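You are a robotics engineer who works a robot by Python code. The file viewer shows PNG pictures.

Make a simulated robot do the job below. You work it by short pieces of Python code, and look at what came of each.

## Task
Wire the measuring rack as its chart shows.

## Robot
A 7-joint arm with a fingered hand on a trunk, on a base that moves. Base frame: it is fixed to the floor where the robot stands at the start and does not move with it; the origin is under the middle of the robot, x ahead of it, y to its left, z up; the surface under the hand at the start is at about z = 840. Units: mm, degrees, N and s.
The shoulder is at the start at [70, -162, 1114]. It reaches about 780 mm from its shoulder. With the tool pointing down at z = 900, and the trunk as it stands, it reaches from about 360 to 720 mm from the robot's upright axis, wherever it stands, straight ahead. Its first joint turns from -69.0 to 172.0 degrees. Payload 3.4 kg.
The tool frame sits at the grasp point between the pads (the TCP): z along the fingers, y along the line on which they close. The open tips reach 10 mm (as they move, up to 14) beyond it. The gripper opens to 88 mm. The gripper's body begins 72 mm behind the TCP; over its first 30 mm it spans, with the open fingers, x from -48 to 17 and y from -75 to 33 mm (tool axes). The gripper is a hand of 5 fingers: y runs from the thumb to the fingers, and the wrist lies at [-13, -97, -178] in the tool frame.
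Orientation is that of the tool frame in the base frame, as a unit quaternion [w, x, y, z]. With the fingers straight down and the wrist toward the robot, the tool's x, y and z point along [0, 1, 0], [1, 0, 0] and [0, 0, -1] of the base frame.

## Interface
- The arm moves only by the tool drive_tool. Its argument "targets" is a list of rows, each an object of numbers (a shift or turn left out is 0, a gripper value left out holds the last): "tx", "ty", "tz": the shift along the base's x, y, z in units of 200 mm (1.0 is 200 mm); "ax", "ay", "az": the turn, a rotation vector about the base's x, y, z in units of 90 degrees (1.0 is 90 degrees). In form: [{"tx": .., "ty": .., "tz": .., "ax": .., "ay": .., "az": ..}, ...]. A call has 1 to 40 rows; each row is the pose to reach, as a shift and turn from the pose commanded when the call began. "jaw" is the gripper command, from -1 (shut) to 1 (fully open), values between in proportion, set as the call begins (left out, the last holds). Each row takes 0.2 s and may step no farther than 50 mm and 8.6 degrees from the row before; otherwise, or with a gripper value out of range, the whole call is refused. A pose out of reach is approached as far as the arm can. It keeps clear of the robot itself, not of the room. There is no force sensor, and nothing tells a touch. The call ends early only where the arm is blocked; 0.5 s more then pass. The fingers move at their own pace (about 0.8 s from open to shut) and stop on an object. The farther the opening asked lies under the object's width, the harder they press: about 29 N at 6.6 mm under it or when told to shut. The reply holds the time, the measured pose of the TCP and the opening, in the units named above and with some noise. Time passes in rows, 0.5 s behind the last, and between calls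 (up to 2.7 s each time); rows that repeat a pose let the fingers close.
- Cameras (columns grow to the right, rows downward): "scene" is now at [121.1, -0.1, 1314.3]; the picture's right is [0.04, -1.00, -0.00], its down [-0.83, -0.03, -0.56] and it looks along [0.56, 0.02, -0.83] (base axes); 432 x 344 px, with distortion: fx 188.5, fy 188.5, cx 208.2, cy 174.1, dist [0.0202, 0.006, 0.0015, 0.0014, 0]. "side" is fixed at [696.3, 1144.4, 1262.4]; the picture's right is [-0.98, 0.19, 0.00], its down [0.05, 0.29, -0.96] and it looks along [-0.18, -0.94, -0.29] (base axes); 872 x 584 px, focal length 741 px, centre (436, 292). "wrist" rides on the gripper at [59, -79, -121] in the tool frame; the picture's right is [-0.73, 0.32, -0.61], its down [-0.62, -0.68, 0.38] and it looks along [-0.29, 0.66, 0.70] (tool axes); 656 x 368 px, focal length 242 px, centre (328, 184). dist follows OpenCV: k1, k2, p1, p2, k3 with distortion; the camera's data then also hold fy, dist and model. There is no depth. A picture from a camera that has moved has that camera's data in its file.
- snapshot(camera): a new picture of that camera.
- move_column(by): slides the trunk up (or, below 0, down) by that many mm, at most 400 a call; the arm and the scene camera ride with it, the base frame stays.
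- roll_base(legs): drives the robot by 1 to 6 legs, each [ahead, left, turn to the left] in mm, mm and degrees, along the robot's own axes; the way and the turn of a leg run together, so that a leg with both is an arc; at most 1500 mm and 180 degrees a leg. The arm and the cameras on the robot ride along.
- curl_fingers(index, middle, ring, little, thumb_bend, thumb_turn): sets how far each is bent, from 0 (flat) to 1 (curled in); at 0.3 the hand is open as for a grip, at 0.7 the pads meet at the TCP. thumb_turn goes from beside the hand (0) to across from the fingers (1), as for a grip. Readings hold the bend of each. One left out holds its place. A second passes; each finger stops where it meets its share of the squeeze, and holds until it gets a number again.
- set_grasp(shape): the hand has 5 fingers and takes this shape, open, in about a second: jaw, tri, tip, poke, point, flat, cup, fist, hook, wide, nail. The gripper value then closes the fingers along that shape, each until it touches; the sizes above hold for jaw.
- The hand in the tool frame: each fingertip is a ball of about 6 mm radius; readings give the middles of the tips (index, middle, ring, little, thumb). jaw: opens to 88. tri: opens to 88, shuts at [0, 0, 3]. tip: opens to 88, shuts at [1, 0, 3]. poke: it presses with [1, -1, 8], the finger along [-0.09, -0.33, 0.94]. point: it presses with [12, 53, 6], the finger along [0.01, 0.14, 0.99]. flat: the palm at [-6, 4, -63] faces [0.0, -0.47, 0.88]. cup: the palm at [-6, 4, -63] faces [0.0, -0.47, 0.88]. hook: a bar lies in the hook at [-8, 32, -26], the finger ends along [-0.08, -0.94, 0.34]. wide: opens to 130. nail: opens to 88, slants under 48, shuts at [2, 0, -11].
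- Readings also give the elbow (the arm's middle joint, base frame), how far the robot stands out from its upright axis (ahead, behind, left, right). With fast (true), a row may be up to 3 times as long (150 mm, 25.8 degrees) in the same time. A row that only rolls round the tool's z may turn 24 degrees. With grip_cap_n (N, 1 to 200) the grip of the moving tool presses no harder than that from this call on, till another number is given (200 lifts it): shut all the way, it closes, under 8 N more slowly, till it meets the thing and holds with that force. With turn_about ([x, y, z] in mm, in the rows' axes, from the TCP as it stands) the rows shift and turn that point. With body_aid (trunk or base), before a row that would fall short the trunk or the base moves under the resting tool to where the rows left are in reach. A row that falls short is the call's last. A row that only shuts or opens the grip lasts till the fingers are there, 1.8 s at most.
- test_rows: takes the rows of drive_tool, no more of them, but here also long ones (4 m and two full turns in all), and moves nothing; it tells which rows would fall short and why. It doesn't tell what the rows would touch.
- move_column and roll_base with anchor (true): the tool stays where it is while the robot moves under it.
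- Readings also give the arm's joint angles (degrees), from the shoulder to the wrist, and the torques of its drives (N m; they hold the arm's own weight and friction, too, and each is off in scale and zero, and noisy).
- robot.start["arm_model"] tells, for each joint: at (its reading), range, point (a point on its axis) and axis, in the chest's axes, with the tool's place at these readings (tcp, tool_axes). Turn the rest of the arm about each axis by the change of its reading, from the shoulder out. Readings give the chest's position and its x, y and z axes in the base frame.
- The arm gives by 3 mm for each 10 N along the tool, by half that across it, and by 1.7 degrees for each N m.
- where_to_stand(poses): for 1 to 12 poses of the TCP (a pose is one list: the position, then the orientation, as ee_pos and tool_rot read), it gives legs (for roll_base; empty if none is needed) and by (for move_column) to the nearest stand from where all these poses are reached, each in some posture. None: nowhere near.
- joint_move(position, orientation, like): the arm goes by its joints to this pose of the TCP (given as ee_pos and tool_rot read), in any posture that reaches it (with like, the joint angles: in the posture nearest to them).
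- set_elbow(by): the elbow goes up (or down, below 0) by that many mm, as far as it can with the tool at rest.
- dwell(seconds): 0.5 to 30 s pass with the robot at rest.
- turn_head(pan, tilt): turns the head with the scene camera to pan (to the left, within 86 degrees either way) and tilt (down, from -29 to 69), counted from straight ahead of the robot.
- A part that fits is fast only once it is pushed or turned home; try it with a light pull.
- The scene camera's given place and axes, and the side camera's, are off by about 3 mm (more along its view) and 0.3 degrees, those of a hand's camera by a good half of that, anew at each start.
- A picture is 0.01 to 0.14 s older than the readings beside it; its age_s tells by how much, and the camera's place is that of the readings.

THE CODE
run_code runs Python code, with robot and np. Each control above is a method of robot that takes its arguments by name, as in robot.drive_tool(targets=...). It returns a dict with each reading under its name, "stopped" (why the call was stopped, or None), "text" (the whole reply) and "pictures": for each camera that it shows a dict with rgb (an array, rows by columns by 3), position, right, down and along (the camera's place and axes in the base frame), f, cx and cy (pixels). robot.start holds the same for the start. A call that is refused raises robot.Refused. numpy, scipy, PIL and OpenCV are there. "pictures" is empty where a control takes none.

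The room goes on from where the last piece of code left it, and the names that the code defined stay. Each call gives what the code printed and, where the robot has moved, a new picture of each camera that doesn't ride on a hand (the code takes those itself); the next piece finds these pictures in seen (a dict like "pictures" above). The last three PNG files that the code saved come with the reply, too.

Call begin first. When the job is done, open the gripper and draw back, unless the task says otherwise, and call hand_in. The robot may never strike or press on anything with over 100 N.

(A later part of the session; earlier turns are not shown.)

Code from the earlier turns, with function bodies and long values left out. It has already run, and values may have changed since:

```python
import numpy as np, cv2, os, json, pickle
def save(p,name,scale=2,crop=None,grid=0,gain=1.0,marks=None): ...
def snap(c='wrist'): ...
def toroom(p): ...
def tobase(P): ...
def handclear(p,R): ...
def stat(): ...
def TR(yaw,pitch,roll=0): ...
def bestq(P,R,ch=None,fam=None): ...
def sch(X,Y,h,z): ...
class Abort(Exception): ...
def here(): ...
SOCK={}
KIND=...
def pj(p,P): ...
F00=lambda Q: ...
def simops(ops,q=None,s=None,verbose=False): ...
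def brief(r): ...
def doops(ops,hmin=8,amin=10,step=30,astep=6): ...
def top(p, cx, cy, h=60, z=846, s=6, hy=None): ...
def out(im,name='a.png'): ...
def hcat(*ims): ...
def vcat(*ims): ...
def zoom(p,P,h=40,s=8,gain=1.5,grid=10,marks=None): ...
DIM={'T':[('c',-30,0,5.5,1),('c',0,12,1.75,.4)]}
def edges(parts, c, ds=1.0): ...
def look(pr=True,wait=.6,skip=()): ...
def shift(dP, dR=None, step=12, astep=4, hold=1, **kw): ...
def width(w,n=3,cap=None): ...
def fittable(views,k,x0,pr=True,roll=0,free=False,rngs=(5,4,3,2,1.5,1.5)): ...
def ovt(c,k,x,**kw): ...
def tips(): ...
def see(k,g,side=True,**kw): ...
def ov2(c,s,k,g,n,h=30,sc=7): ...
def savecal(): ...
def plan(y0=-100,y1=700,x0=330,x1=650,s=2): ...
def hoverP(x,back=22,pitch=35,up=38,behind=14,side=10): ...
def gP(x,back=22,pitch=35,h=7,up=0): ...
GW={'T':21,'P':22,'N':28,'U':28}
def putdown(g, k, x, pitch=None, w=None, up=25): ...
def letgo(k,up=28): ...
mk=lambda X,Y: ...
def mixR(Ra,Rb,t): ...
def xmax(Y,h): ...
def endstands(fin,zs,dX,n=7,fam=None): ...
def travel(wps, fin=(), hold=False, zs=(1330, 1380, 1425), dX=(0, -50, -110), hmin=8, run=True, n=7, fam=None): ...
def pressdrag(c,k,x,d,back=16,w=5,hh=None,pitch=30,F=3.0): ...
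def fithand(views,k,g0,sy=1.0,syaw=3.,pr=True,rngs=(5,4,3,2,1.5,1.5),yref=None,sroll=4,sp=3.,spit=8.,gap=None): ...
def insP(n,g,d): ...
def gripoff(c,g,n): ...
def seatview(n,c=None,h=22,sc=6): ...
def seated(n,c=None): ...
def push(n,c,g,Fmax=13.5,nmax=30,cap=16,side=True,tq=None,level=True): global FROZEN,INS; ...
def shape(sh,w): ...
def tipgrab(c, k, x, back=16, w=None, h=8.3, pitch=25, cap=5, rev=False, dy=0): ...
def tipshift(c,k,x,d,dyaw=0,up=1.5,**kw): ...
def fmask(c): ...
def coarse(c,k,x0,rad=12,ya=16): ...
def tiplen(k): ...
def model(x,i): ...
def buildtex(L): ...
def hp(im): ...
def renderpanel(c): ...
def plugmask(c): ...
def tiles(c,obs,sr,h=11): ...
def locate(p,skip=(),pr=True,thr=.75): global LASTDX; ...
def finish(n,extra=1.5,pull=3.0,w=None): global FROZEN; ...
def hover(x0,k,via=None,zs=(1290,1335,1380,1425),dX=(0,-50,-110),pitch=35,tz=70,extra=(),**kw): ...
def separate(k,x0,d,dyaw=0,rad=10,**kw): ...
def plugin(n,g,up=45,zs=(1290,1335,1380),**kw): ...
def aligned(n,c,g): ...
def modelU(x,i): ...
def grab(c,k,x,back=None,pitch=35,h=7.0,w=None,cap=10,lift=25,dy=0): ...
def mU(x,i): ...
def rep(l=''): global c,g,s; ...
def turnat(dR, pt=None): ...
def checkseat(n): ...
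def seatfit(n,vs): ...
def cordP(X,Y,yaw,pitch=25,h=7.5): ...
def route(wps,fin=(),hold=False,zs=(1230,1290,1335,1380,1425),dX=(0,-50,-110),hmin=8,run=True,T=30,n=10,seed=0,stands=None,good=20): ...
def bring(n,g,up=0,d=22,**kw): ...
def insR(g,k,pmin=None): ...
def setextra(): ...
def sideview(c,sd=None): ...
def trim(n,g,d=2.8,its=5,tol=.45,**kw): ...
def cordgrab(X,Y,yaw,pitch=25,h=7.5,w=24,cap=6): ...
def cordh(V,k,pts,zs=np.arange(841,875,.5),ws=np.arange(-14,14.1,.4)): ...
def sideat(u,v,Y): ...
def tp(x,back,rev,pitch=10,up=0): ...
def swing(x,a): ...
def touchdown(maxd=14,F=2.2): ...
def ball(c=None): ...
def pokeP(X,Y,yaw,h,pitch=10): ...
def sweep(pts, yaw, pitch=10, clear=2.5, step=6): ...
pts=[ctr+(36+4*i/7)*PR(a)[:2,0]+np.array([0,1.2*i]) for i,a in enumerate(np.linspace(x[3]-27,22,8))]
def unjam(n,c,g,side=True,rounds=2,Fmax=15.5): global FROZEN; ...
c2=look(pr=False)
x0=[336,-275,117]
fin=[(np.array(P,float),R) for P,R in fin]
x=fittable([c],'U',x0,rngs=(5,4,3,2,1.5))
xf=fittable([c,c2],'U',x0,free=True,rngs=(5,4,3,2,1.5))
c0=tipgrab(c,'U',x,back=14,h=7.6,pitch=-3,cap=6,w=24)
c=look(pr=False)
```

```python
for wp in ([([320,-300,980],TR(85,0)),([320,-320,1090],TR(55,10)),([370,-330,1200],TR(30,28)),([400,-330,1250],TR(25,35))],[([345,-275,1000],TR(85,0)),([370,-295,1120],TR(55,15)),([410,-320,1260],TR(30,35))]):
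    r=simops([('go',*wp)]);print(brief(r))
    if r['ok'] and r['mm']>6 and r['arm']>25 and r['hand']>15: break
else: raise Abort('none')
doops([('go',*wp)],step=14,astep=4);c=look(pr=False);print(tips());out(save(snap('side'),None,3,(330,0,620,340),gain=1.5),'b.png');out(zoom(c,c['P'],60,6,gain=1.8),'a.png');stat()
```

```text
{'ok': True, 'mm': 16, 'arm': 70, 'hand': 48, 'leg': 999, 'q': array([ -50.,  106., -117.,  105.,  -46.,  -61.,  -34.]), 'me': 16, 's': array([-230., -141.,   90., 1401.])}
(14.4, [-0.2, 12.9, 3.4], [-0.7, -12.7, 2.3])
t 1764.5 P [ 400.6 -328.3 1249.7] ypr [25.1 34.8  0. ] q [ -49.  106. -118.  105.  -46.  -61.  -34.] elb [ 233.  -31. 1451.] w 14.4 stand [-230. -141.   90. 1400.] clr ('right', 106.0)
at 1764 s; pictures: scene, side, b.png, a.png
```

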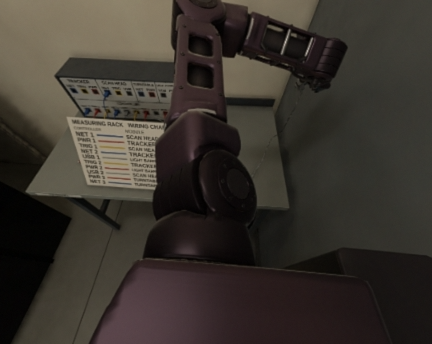

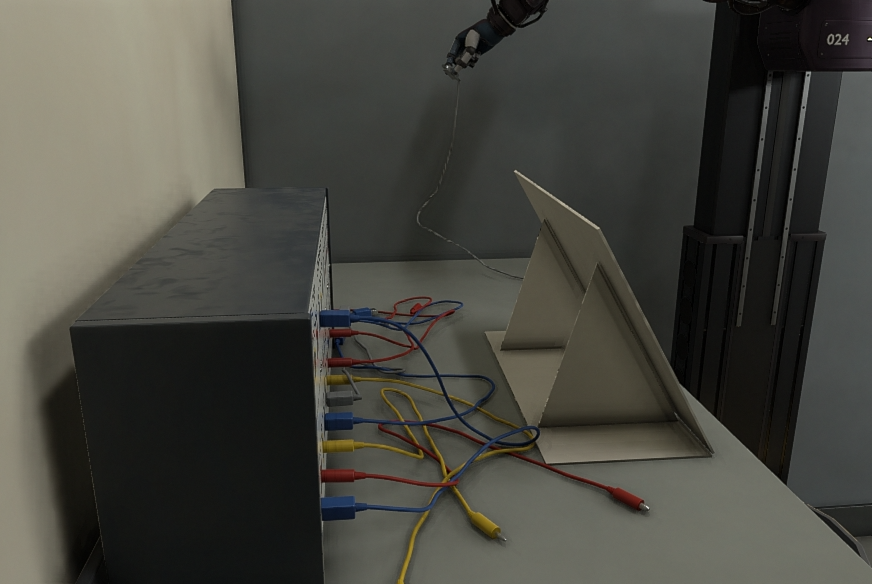

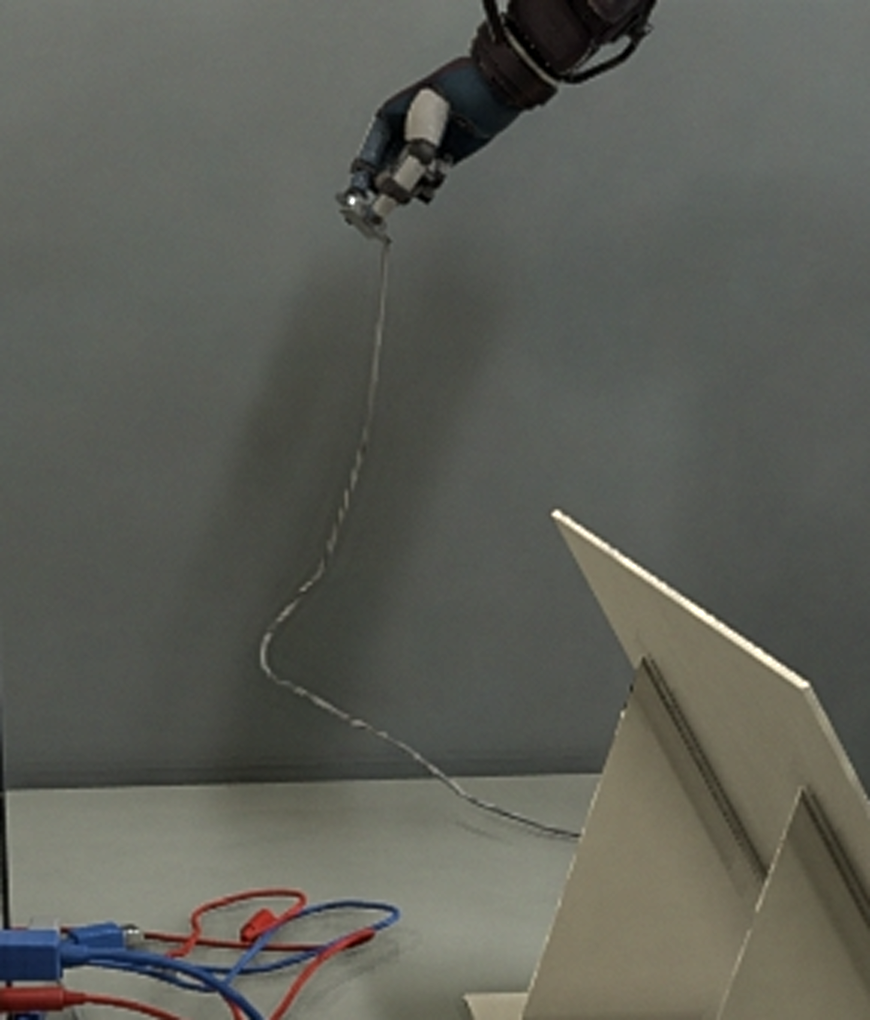

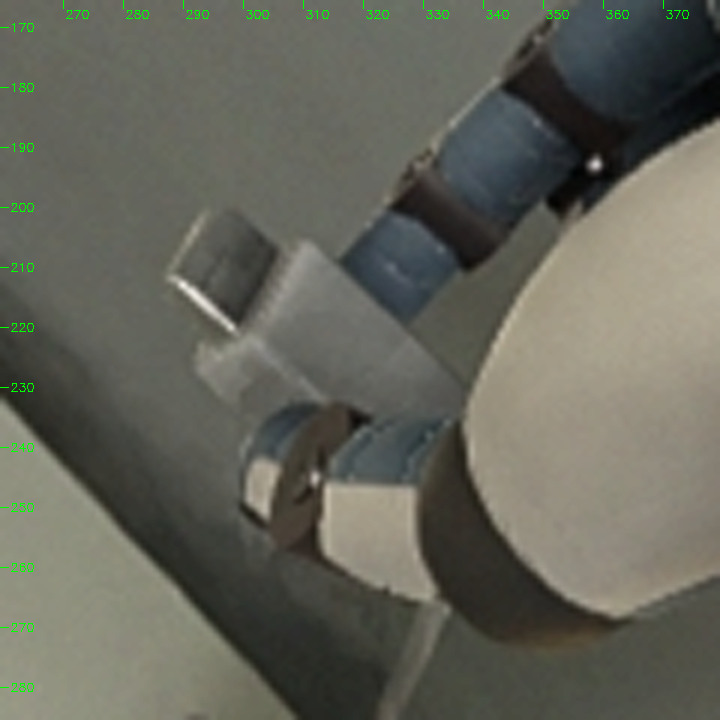

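```python
xe=[728,-255,28];best=[]
for Yb in(-125,-90,-50):
  for z in(1280,1240):
   for ym in(30,50):
    ops=[('go',([520,-310,1130],TR(30,20))),('anchor',-100,Yb),('go',([620,-290,1000],TR(ym,12))),('anchor',25,Yb),('acol',z),('go',tp(xe,20,False,3,up=45),tp(xe,14,False,-5,up=8),tp(xe,14,False,-5,up=0))]
    r=simops(ops)
    if not r['ok']: continue
    r2=simops([('go',tp(xe,14,False,0,up=40),hoverP(xe,20,up=42),gP(xe,20))],q=r['q'],s=r['s'])
    if r2['ok']: best.append((min(r['mm'],r2['mm'],r['arm']/2),ops,r,r2))
best.sort(key=lambda a:-a[0]);print([(round(b[0]),b[2]['s'],b[3]['q']) for b in best[:4]]);assert best[0][0]>8
ops=best[0][1];doops(ops[:-1]+[('go',*ops[-1][1:3])],step=16,astep=4);f=touchdown(16,F=1.8);print(f,here()[0]);width(25,5);shift([-4,-2,36],step=8)
doops([('go',hoverP(xe,20,up=42))],hmin=5);shape('nail',GW['U']);c=look(pr=False);x=fittable(c,'U',xe,rngs=(6,5,4,3,2,1.5));out(hcat(ovt(c,'U',x,h=50,s=6,gain=2),top(c,700,-260,h=60,hy=80,s=5)));stat()
```

```text
[(6, array([  25.,  -90.,   90., 1280.]), array([-33.,  71., -92.,  54., -14., -28., -77.])), (6, array([  25.,  -90.,   90., 1280.]), array([-34.,  71., -91.,  54., -14., -28., -77.])), (1, array([  25.,  -90.,   90., 1240.]), array([ -22.,   77., -112.,   65.,  -18.,  -33.,  -65.])), (1, array([  25.,  -90.,   90., 1240.]), array([ -22.,   77., -112.,   65.,  -18.,  -33.,  -65.]))]
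Traceback (most recent call last):
  File "code209", line 10, in <module>
    best.sort(key=lambda a:-a[0]);print([(round(b[0]),b[2]['s'],b[3]['q']) for b in best[:4]]);assert best[0][0]>8
                                                                                                      ^^^^^^^^^^^^
AssertionError
at 1764 s; pictures: none, as the robot has not moved
```

```python
ops=best[0][1];print(brief(simops(ops,verbose=True)))
doops(ops[:-1]+[('go',*ops[-1][1:3])],step=16,astep=4,hmin=5);f=touchdown(16,F=1.8);print(f,here()[0]);width(25,5);shift([-4,-2,36],step=8)
doops([('go',hoverP(xe,20,up=42))],hmin=5);shape('nail',GW['U']);c=look(pr=False);x=fittable(c,'U',xe,rngs=(6,5,4,3,2,1.5));out(hcat(ovt(c,'U',x,h=50,s=6,gain=2),top(c,700,-260,h=60,hy=80,s=5)));stat()
```

```text
go True [ 520. -310. 1130.] [ -45.   92. -104.   58.  -84.  -27.   -4.] 18 111 54
   anchor True [ 520. -310. 1130.] [ -46.   95. -108.   92.  -46.  -46.  -49.] 18 111 54
   go True [ 620. -290. 1000.] [ -33.   71. -109.   33. -118.  -19.   26.] 18 111 54
   anchor True [ 620. -290. 1000.] [-38.  86. -94.  84. -27. -27. -79.] 18 111 54
   acol True [ 620. -290. 1000.] [ -46.  100. -103.   98.  -49.  -38.  -55.] 18 111 54
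   go True [ 715. -262.  851.] [ -20.   68. -123.   23. -157.  -35.   60.] 6 102 29
{'ok': True, 'mm': 6, 'arm': 102, 'hand': 29, 'leg': 96, 'q': array([ -20.,   68., -123.,   23., -157.,  -35.,   60.]), 'me': 7, 's': array([  25.,  -90.,   90., 1280.])}
1.9300723758409701 [ 717.15 -263.2   850.  ]
fit n [82] med 0.08
plug [ 727.7 -257.   844.5   26.6   -0.    -0. ]
t 1794.9 P [ 707.2 -278.1  877.5] ypr [28.  35.   0.2] q [-40.  78. -91.  66. -20. -34. -68.] elb [ 480.  -84. 1206.] w 26.0 stand [  22.  -88.   90. 1279.] clr ('chart', 119.2)
at 1795 s; pictures: scene, side, a.png
```

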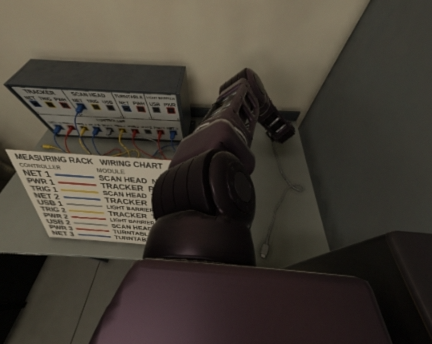

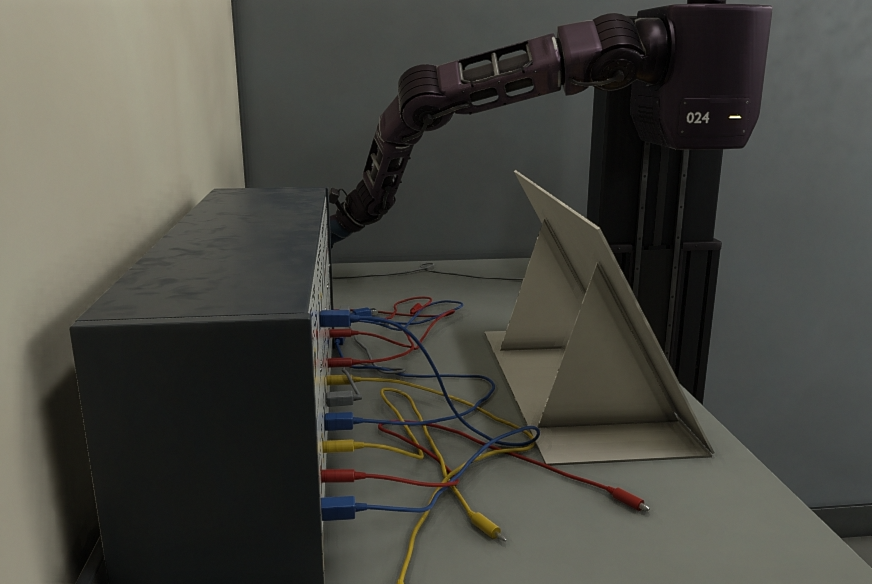

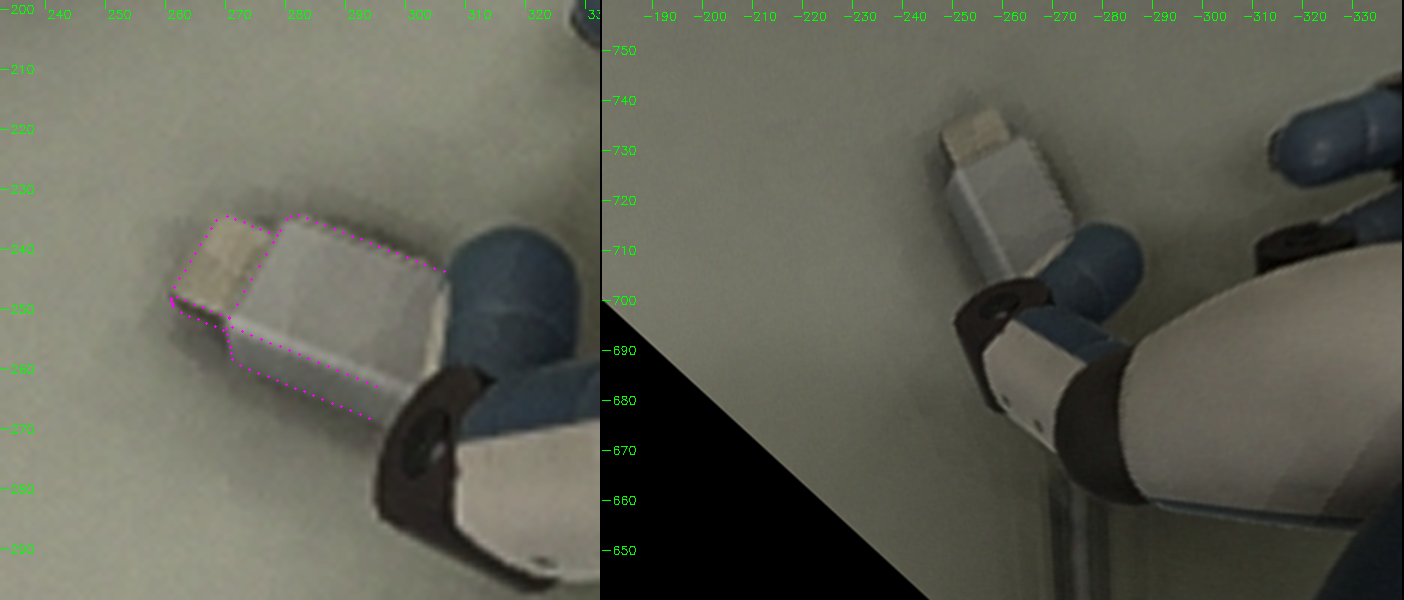

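```python
c,g,im=grab(c,'U',x,h=6.9);out(im,'a.png')
shift([-20,0,45],step=10);route([([540,-170,985],TR(10,30))],hold=True,zs=(1290,1335),T=15)
c,s,g=see('U',g);print(g.round(1),tips())
n='B8';travel([([572,280,960],TR(3,30))],[insP(n,g,0)],hold=True,zs=(1290,1335));c,s,g=see('U',g,rngs=(5,4,3,2,1.5));print(g.round(1),tips());out(ov2(c,s,'U',g,n,h=30,sc=8),'b.png')
```

```text
down err [ 0.9 -0.1 -0.5] F [-1.1 -0.1 -1.3]
hold [17.2  3.   3.9 -6.   2.9  2. ] (12.9, [1.6, 12.4, -10.3], [2.4, -15.4, -12.0])
route 12 27.7 ['go', 'base', 'anchor', 'go'] [ -25.   10.   90. 1279.] mm 21 21 arm 92 92 hand 100 ex 1 q [-45. 102. -93. 112. -15. -41. -63.]
[20.   0.6 -0.2 -5.8  7.4  5.2] (13.2, [1.7, 10.9, -10.2], [2.4, -15.4, -12.0])
travel B [  25.  299.   90. 1335.] mm 21 29 arm 47 73 hand 68 ex 1 q [ -36.   87.  -54.   89.   52.  -49. -141.]
[21.1  0.4 -1.1 -3.2 12.8  3. ] (13.1, [1.7, 10.9, -10.2], [2.4, -15.4, -12.0])
at 1823 s; pictures: scene, side, a.png, b.png
```

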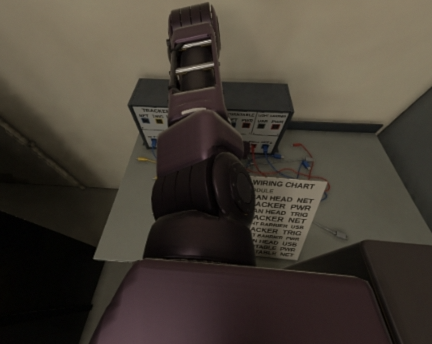

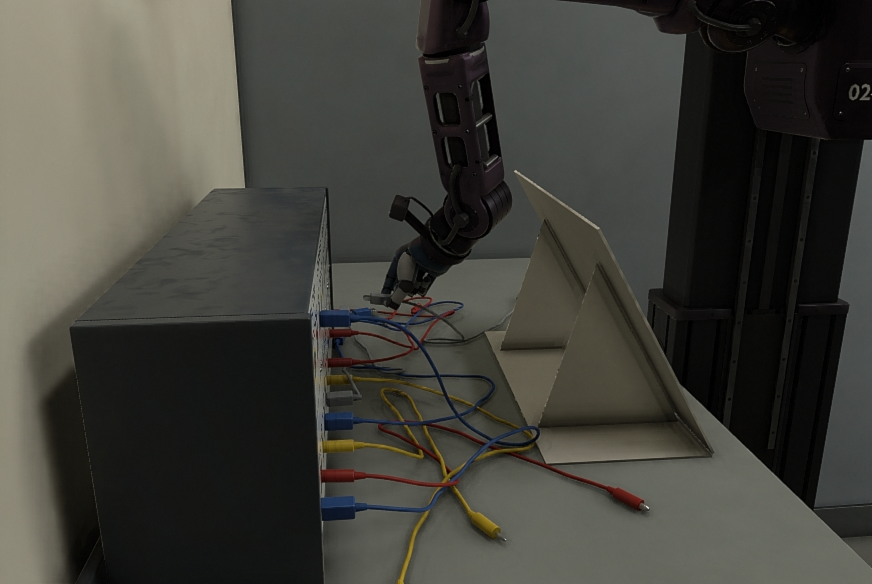

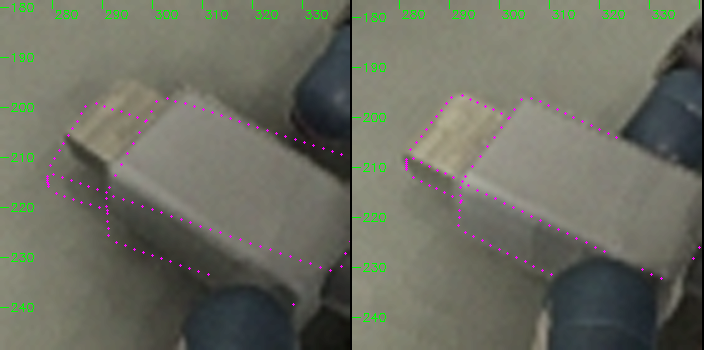

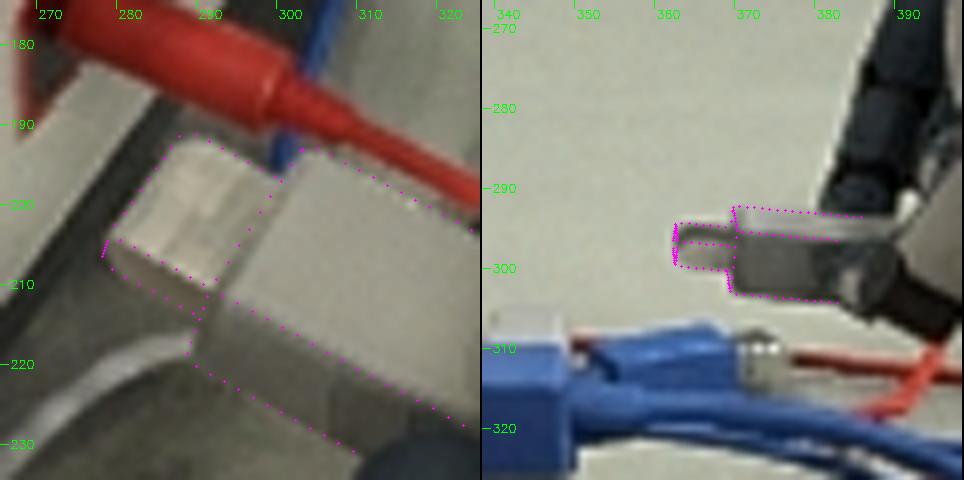

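```python
c,s,g=plugin(n,g,up=35)
if not aligned(n,c,g): c,s,g=trim(n,g)
im0=ov2(c,s,'U',g,n,h=30,sc=7);res=None
if aligned(n,c,g):
    c,s,g,res=push(n,c,g,Fmax=12)
    if res=='force': c,s,g,res=unjam(n,c,g)
out(vcat(im0,ov2(c,s,'U',g,n,h=30,sc=7)));print(res,tips())
```

```text
travel D [  25.  334.   90. 1332.] mm 27 29 arm 65 67 hand 12 ex 0 q [ -37.   87.  -60.   85.   53.  -39. -138.]
B8 tip [-8.8  0.2  0.3] ang [ 0.8  4.8 -0. ] g [20.9  0.  -0.9 -2.5 12.3  2.9] loc 178 cam gap 45.9
B8 tip [-2.8  0.3 -0.6] ang [0.9 5.1 0.2] g [20.9 -0.2 -1.3 -2.3 12.5  3.3] loc 174 cam gap 39.7
-2.8(0,0,0) 0.1(0,0,0) 0.7(1,0,-0) 1.0(2,-0,-1) 1.8(2,-0,-1) 2.3(3,1,-0) 2.9(5,0,-1) 2.9(7,0,-1) 3.9(6,-1,-0) 4.4(8,-0,-0) 4.9(9,1,-0) 5.3(11,1,-1) 5.5(12,1,-0) 8.6(9,0,0) 9.6(10,0,-0)
push: home F [10.1  0.5 -0.5] ang [-3.6 -3.2  0.6] g [18.7  0.4 -0.7 -6.3  4.1  4.1] gap 25.4 fingers -19.9
home (12.4, [3.0, 11.1, -10.8], [2.9, -13.8, -11.5])
at 1851 s; pictures: scene, side, a.png
```

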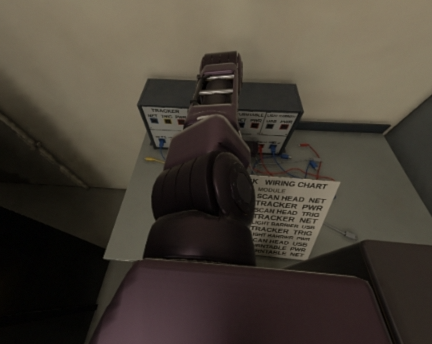

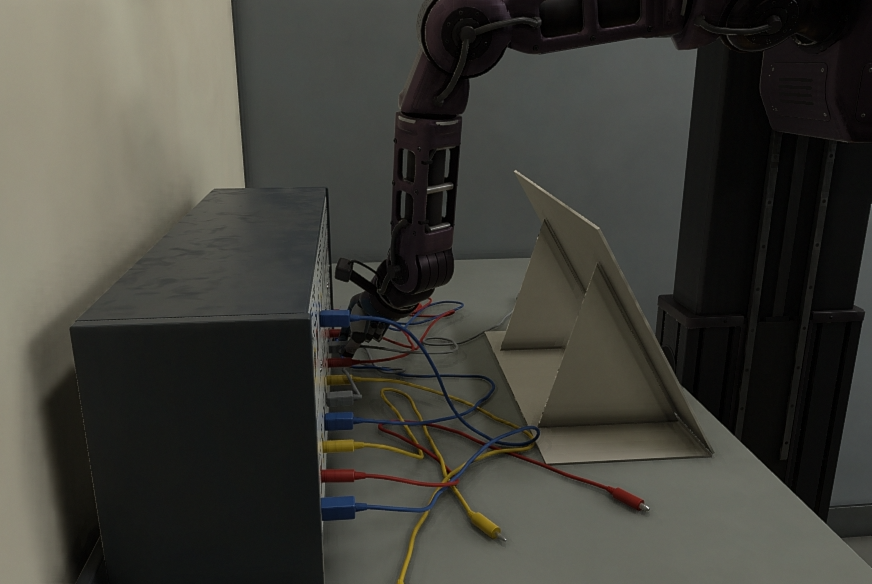

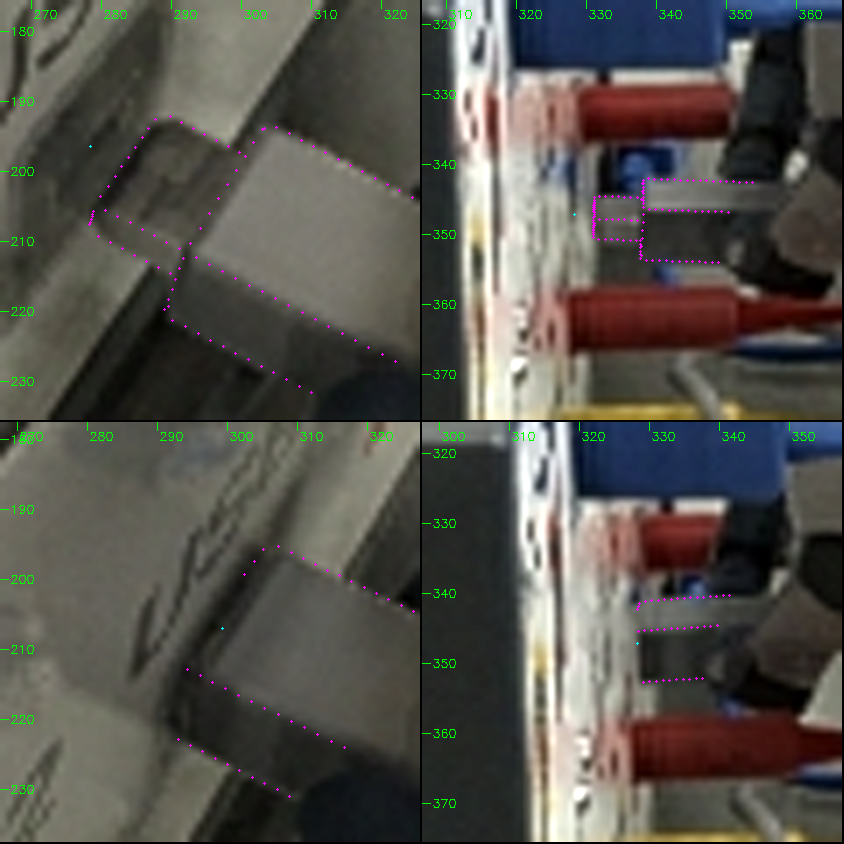

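```python
im=finish(n,extra=2.5);im2=checkseat(n);savecal();out(hcat(im,im2),'a.png')
doops([('go',([560,200,1000],TR(25,20)))]);route([([480,-90,1020],TR(55,0))],zs=(1350,1423),dX=(0,-60,-130),T=15);c1=look(pr=False)
out(save(c1,None,2,gain=1.6),'b.png');out(plan(-320,450,250,680,2.2),'c.png')
```

```text
pressed 14.3 pulled -4.5 after 5
B8 seated [-1.   0.7  0.6 -2.5  1.  -0.2]
route 12 26.3 ['acol', 'anchor', 'go', 'base', 'go'] [-105.  125.   90. 1423.] mm 19 19 arm 53 53 hand 33 ex 52 q [-40.  82. -97.  81. -36. -36. -95.]
at 1876 s; pictures: scene, side, a.png, b.png, c.png
```

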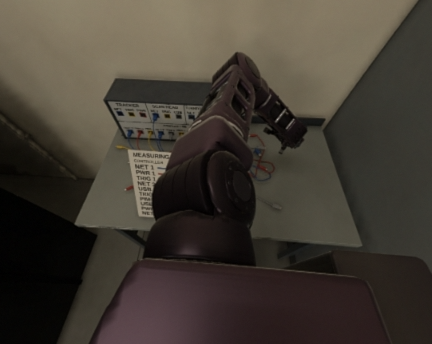

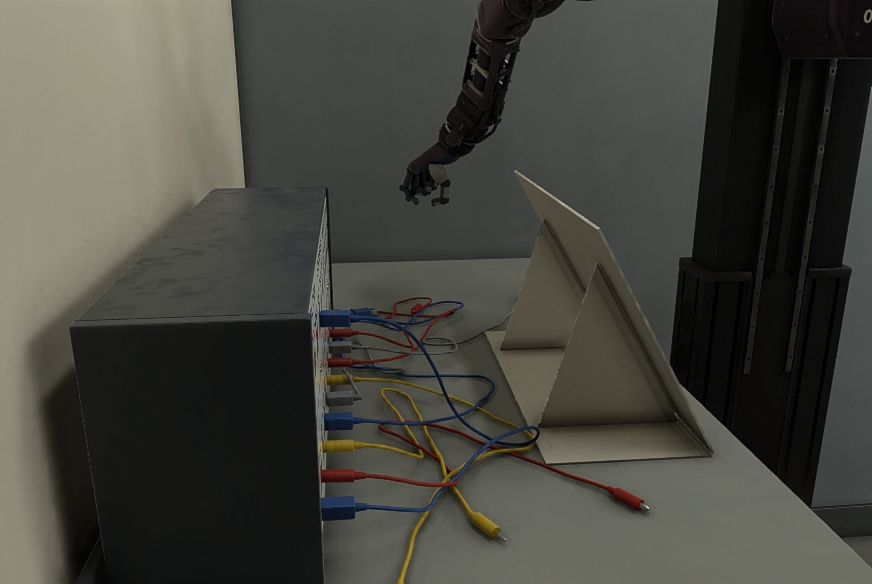

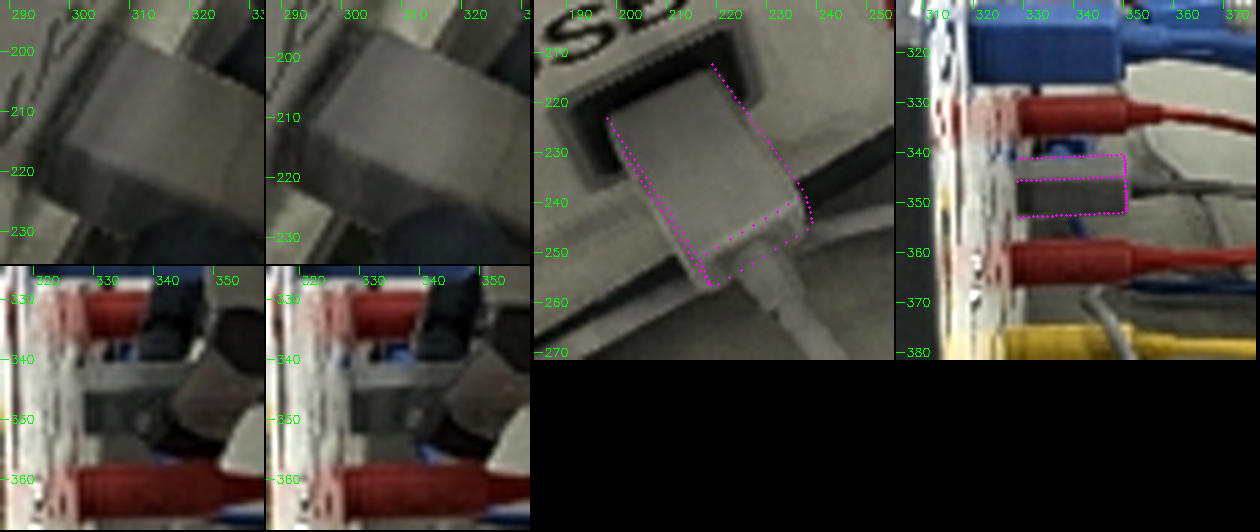

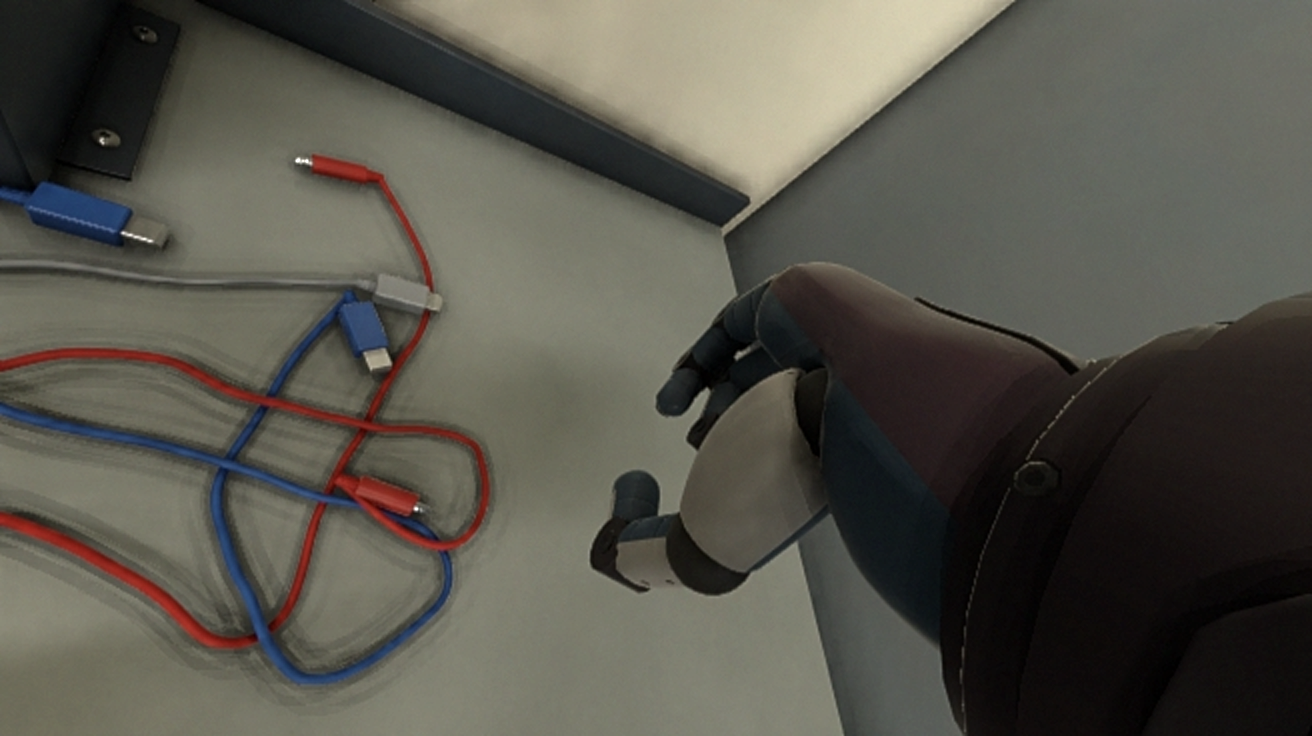

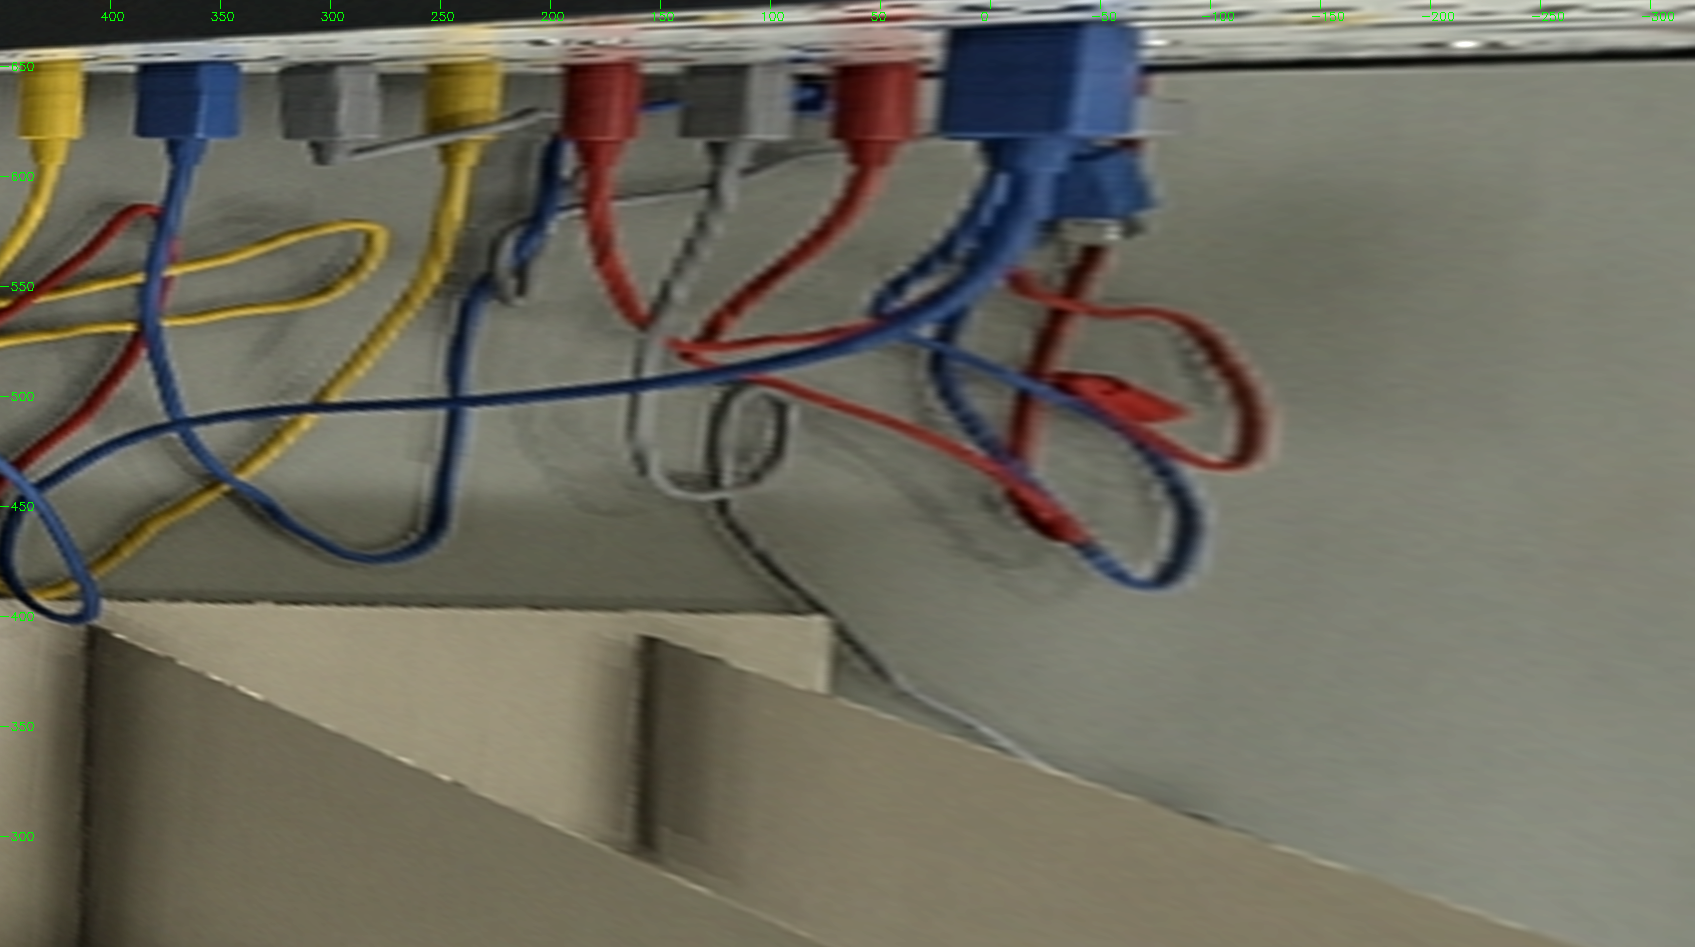

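```python
src='''
def avgside(c,N=6):
    S=[snap('side') for i in range(N)];s=dict(S[-1]);s['rgb']=np.mean([a['rgb'].astype(float) for a in S],0).round().astype(np.uint8)
    c=dict(c);c['P']=np.array([0,-999,0.]);return sideview(c,s)
'''
open('lib47.py','w').write(src);exec(src)
s=avgside(c1)
for m in['B%d'%i for i in range(1,10)]: print(m,KIND[m],seatfit(m,[s]).round(1))
im=save(s,None,9,(312,322,372,410),gain=1.7)
for m in('B5','B6','B7','B8','B9'):
    P,T,W,vis=edges(DIM[KIND[m]][:1],toroom(s['position'])-SOCK[m])
    for u in pj(s,P[vis]+SOCK[m])[0]: cv2.circle(im,(int((u[0]-312+.5)*9),int((u[1]-322+.5)*9)),1,(255,0,255),-1)
out(hcat(im,save(s,None,9,(312,322,372,410),gain=1.7)))
```

```text
B1 N [ 0.2 -0.1  0.1 -0.1  0.7  1.4]
B2 P [ 0.4 -0.   0.1 -1.   2.8 -0. ]
B3 T [ 0.4 -0.1  0.5 -0.3  0.8  0. ]
B4 N [ 0.1 -0.   0.2 -0.   1.1  1.4]
B5 U [-0.3 -0.   0.4 -0.9 -2.2 -0.3]
B6 T [-0.  -0.1  0.5  0.1  1.3  0. ]
B7 P [-0.2 -0.   0.6 -0.4  0.6 -0. ]
B8 U [-0.2 -0.   0.5 -1.7  1.  -2.1]
B9 P [-0.4 -0.   0.5 -0.5  0.7 -0. ]
at 1876 s; pictures: a.png
```

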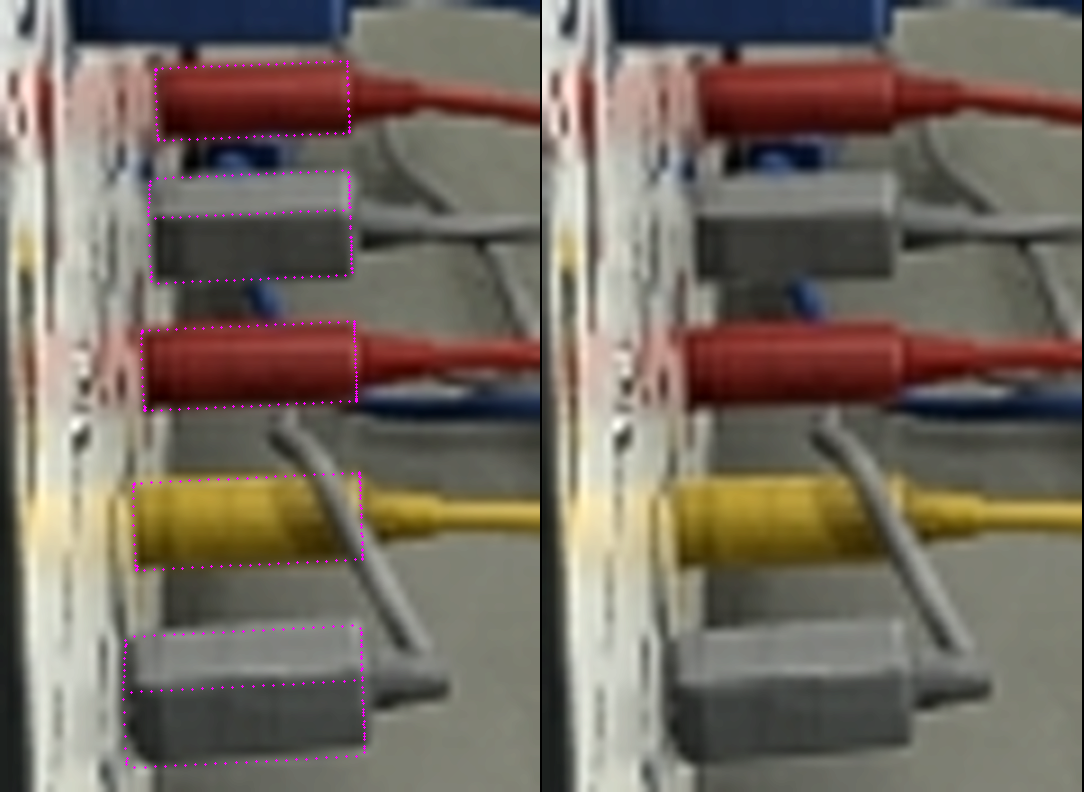

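```python
V=[]
route([([540,120,1020],TR(25,5))],zs=(1335,1380),T=15);V.append(look(pr=False))
for Pq,Rq in[([530,230,1010],TR(15,5)),([480,260,1010],TR(-10,5,-10)),([540,330,1040],TR(0,5))]:
    ops=[('go',(Pq,Rq))];r=simops(ops)
    if r['ok'] and r['mm']>8 and r['hand']>10 and r['arm']>20: doops(ops)
    else: route([(np.array(Pq,float),Rq)],zs=(1335,1380),T=15,hmin=10)
    V.append(look(pr=False))
print([v['n'] for v in V]);stat()
out(vcat(save(V[0],None,2,(0,0,480,368),gain=1.7),),'a.png');out(hcat(save(V[1],None,2,(0,0,450,368),gain=1.7),save(V[2],None,2,(0,0,450,368),gain=1.7)),'b.png');out(save(V[3],None,2,(0,0,480,368),gain=1.7),'c.png')
```

```text
route 12 26.2 ['anchor', 'base', 'anchor', 'go', 'acol'] [ -25.  265.   90. 1335.] mm 28 28 arm 50 50 hand 29 ex 0 q [ -26.  108. -103.  106.  -21.  -18.  -90.]
route 12 28.2 ['anchor', 'go', 'base', 'go'] [  25.  410.   90. 1335.] mm 26 26 arm 90 90 hand 45 ex 94 q [ -23.  104. -109.  112.  -18.  -23.  -85.]
route 12 27.9 ['go', 'acol', 'base', 'go'] [  25.  442.   90. 1380.] mm 24 24 arm 76 76 hand 63 ex 75 q [ -24.   98.  -95.  109.   69.  -20. -148.]
[177, 208, 95, 149]
t 1901.8 P [ 539.4  332.7 1040.3] ypr [ 0.2  4.9 -0.2] q [ -28.  110.  -89.  111.   64.  -11. -151.] elb [ 484.  552. 1446.] w 24.9 stand [  25.  442.   90. 1378.] clr ('chart', 134.2)
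at 1902 s; pictures: scene, side, a.png, b.png, c.png
```

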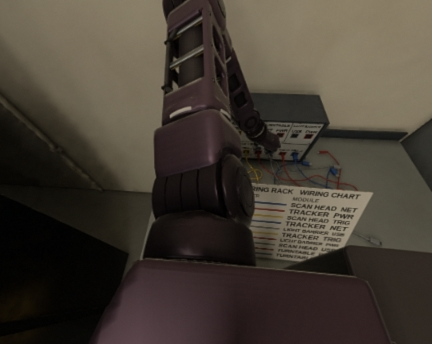

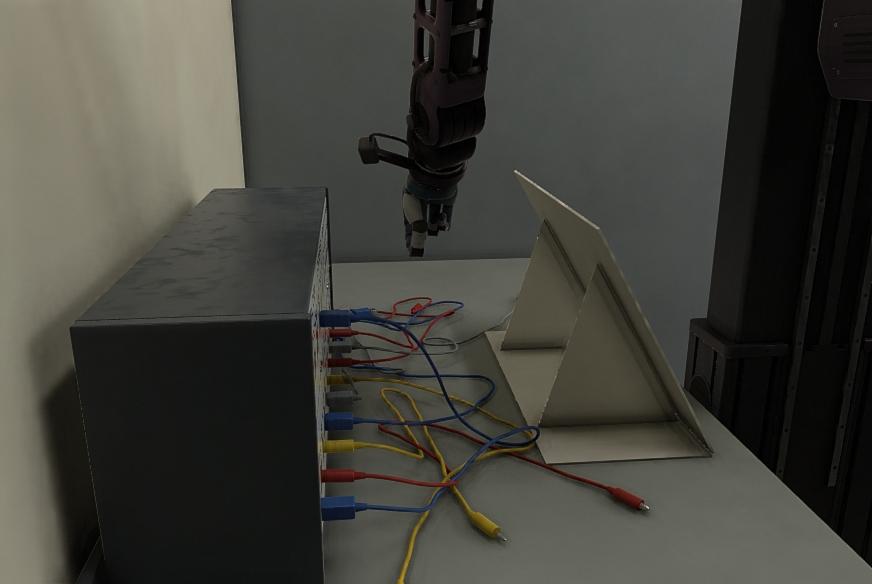

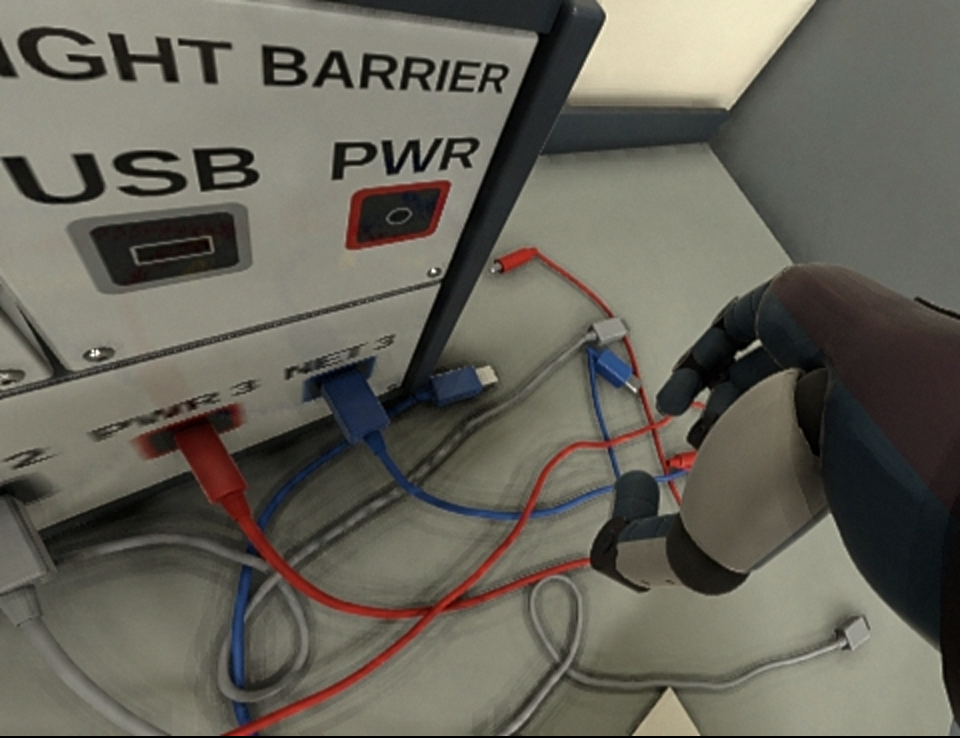

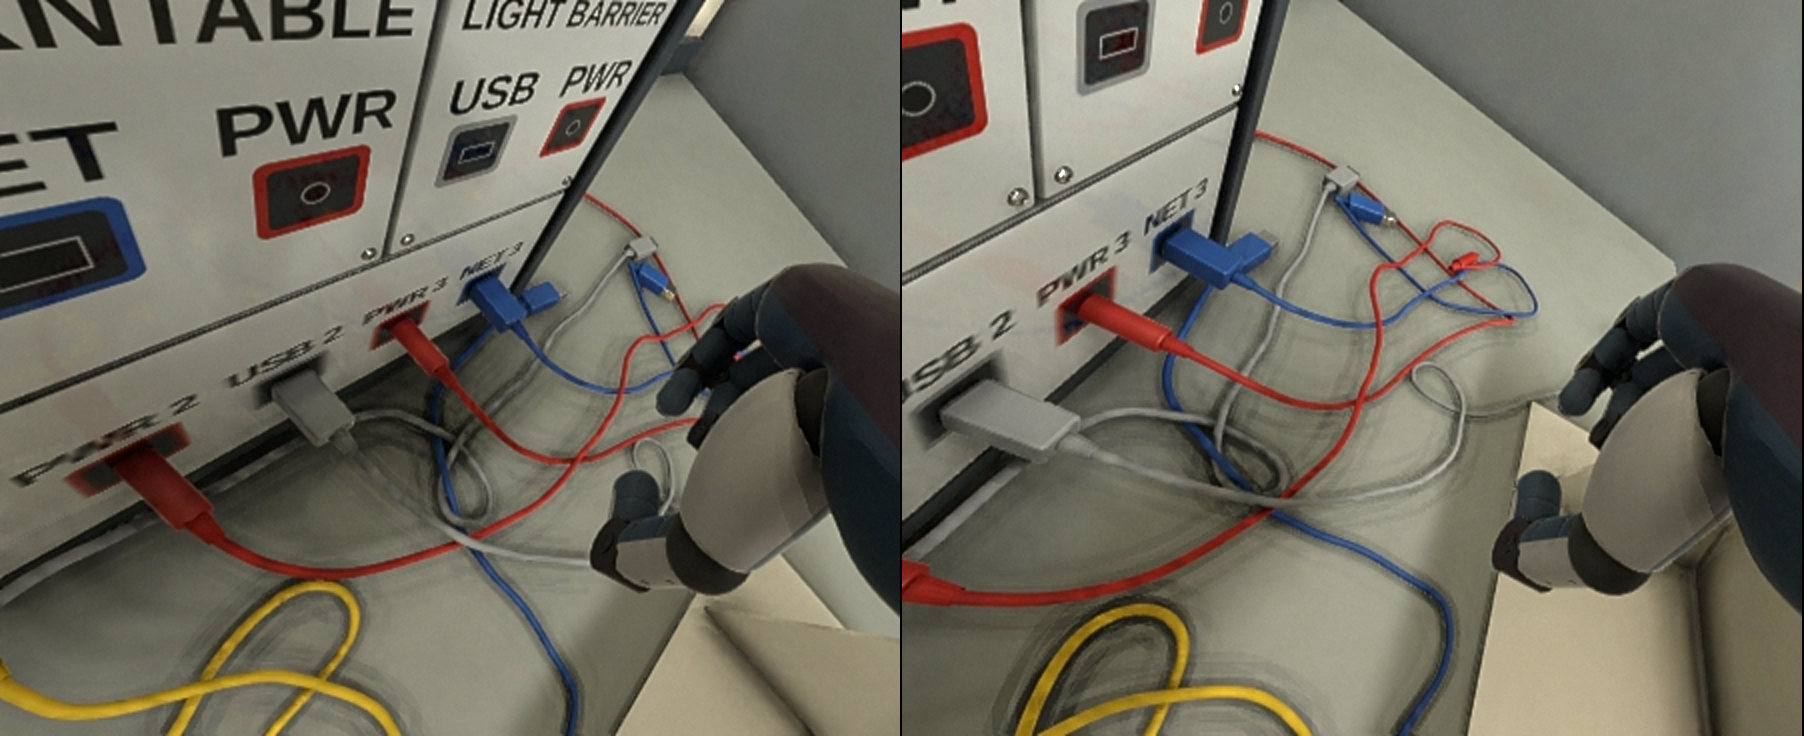

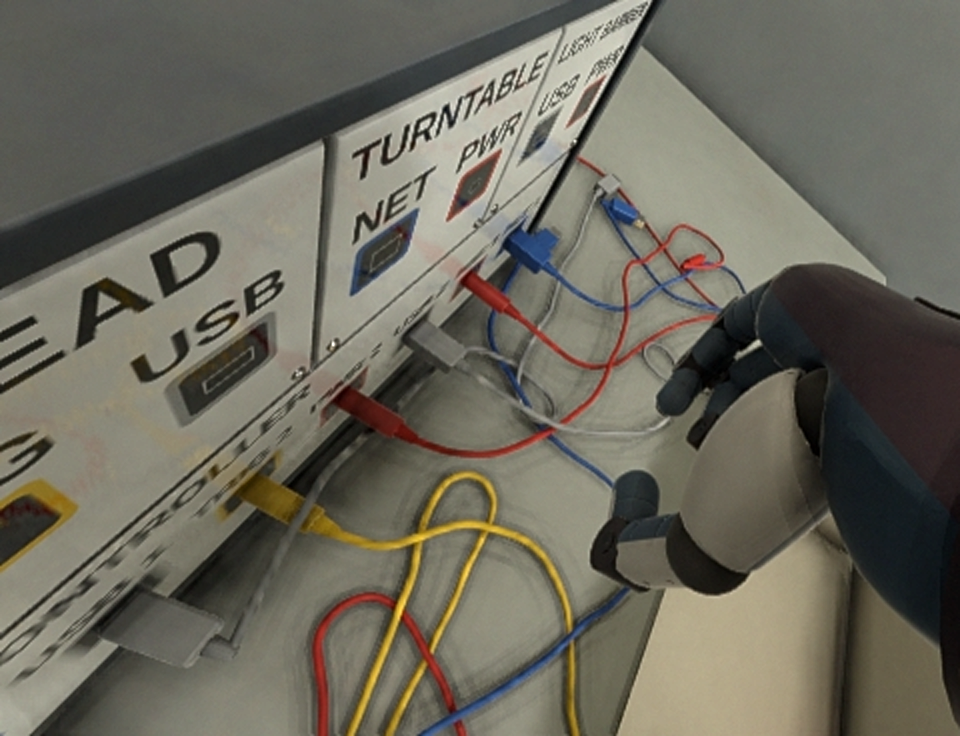

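```python
s=avgside(V[3],3)
doops([('go',([500,340,1030],TR(-12,3,-12)))],hmin=6);V.append(look(pr=False));print(V[-1]['n'])
pts=[(520,236,0),(480,240,-10),(450,248,-30),(432,275,-80),(434,305,70),(445,330,60),(458,355,58),(473,380,55),(492,405,48)]
for vv in([V[2],s],[V[4],s]):
    print(cordh(vv,'N',pts,zs=np.arange(839,900,.5),ws=np.arange(-16,16.1,.5)).round(1))
out(hcat(top(V[4],500,330,h=110,hy=130,s=3,z=850),top(s,500,330,h=110,hy=130,s=3,z=850)))
```

```text
Traceback (most recent call last):
  File "code216", line 2, in <module>
    doops([('go',([500,340,1030],TR(-12,3,-12)))],hmin=6);V.append(look(pr=False));print(V[-1]['n'])
    ~~~~~^^^^^^^^^^^^^^^^^^^^^^^^^^^^^^^^^^^^^^^^^^^^^^^^
Abort: op 0 {'ok': False, 'mm': 1, 'arm': 116, 'hand': 71, 'leg': 999, 'q': array([ -16.,  109.,  -90.,  111.,   90.,  -29., -171.]), 'me': 1, 's': array([  25.,  442.,   90., 1378.])}
at 1902 s; pictures: none, as the robot has not moved
```

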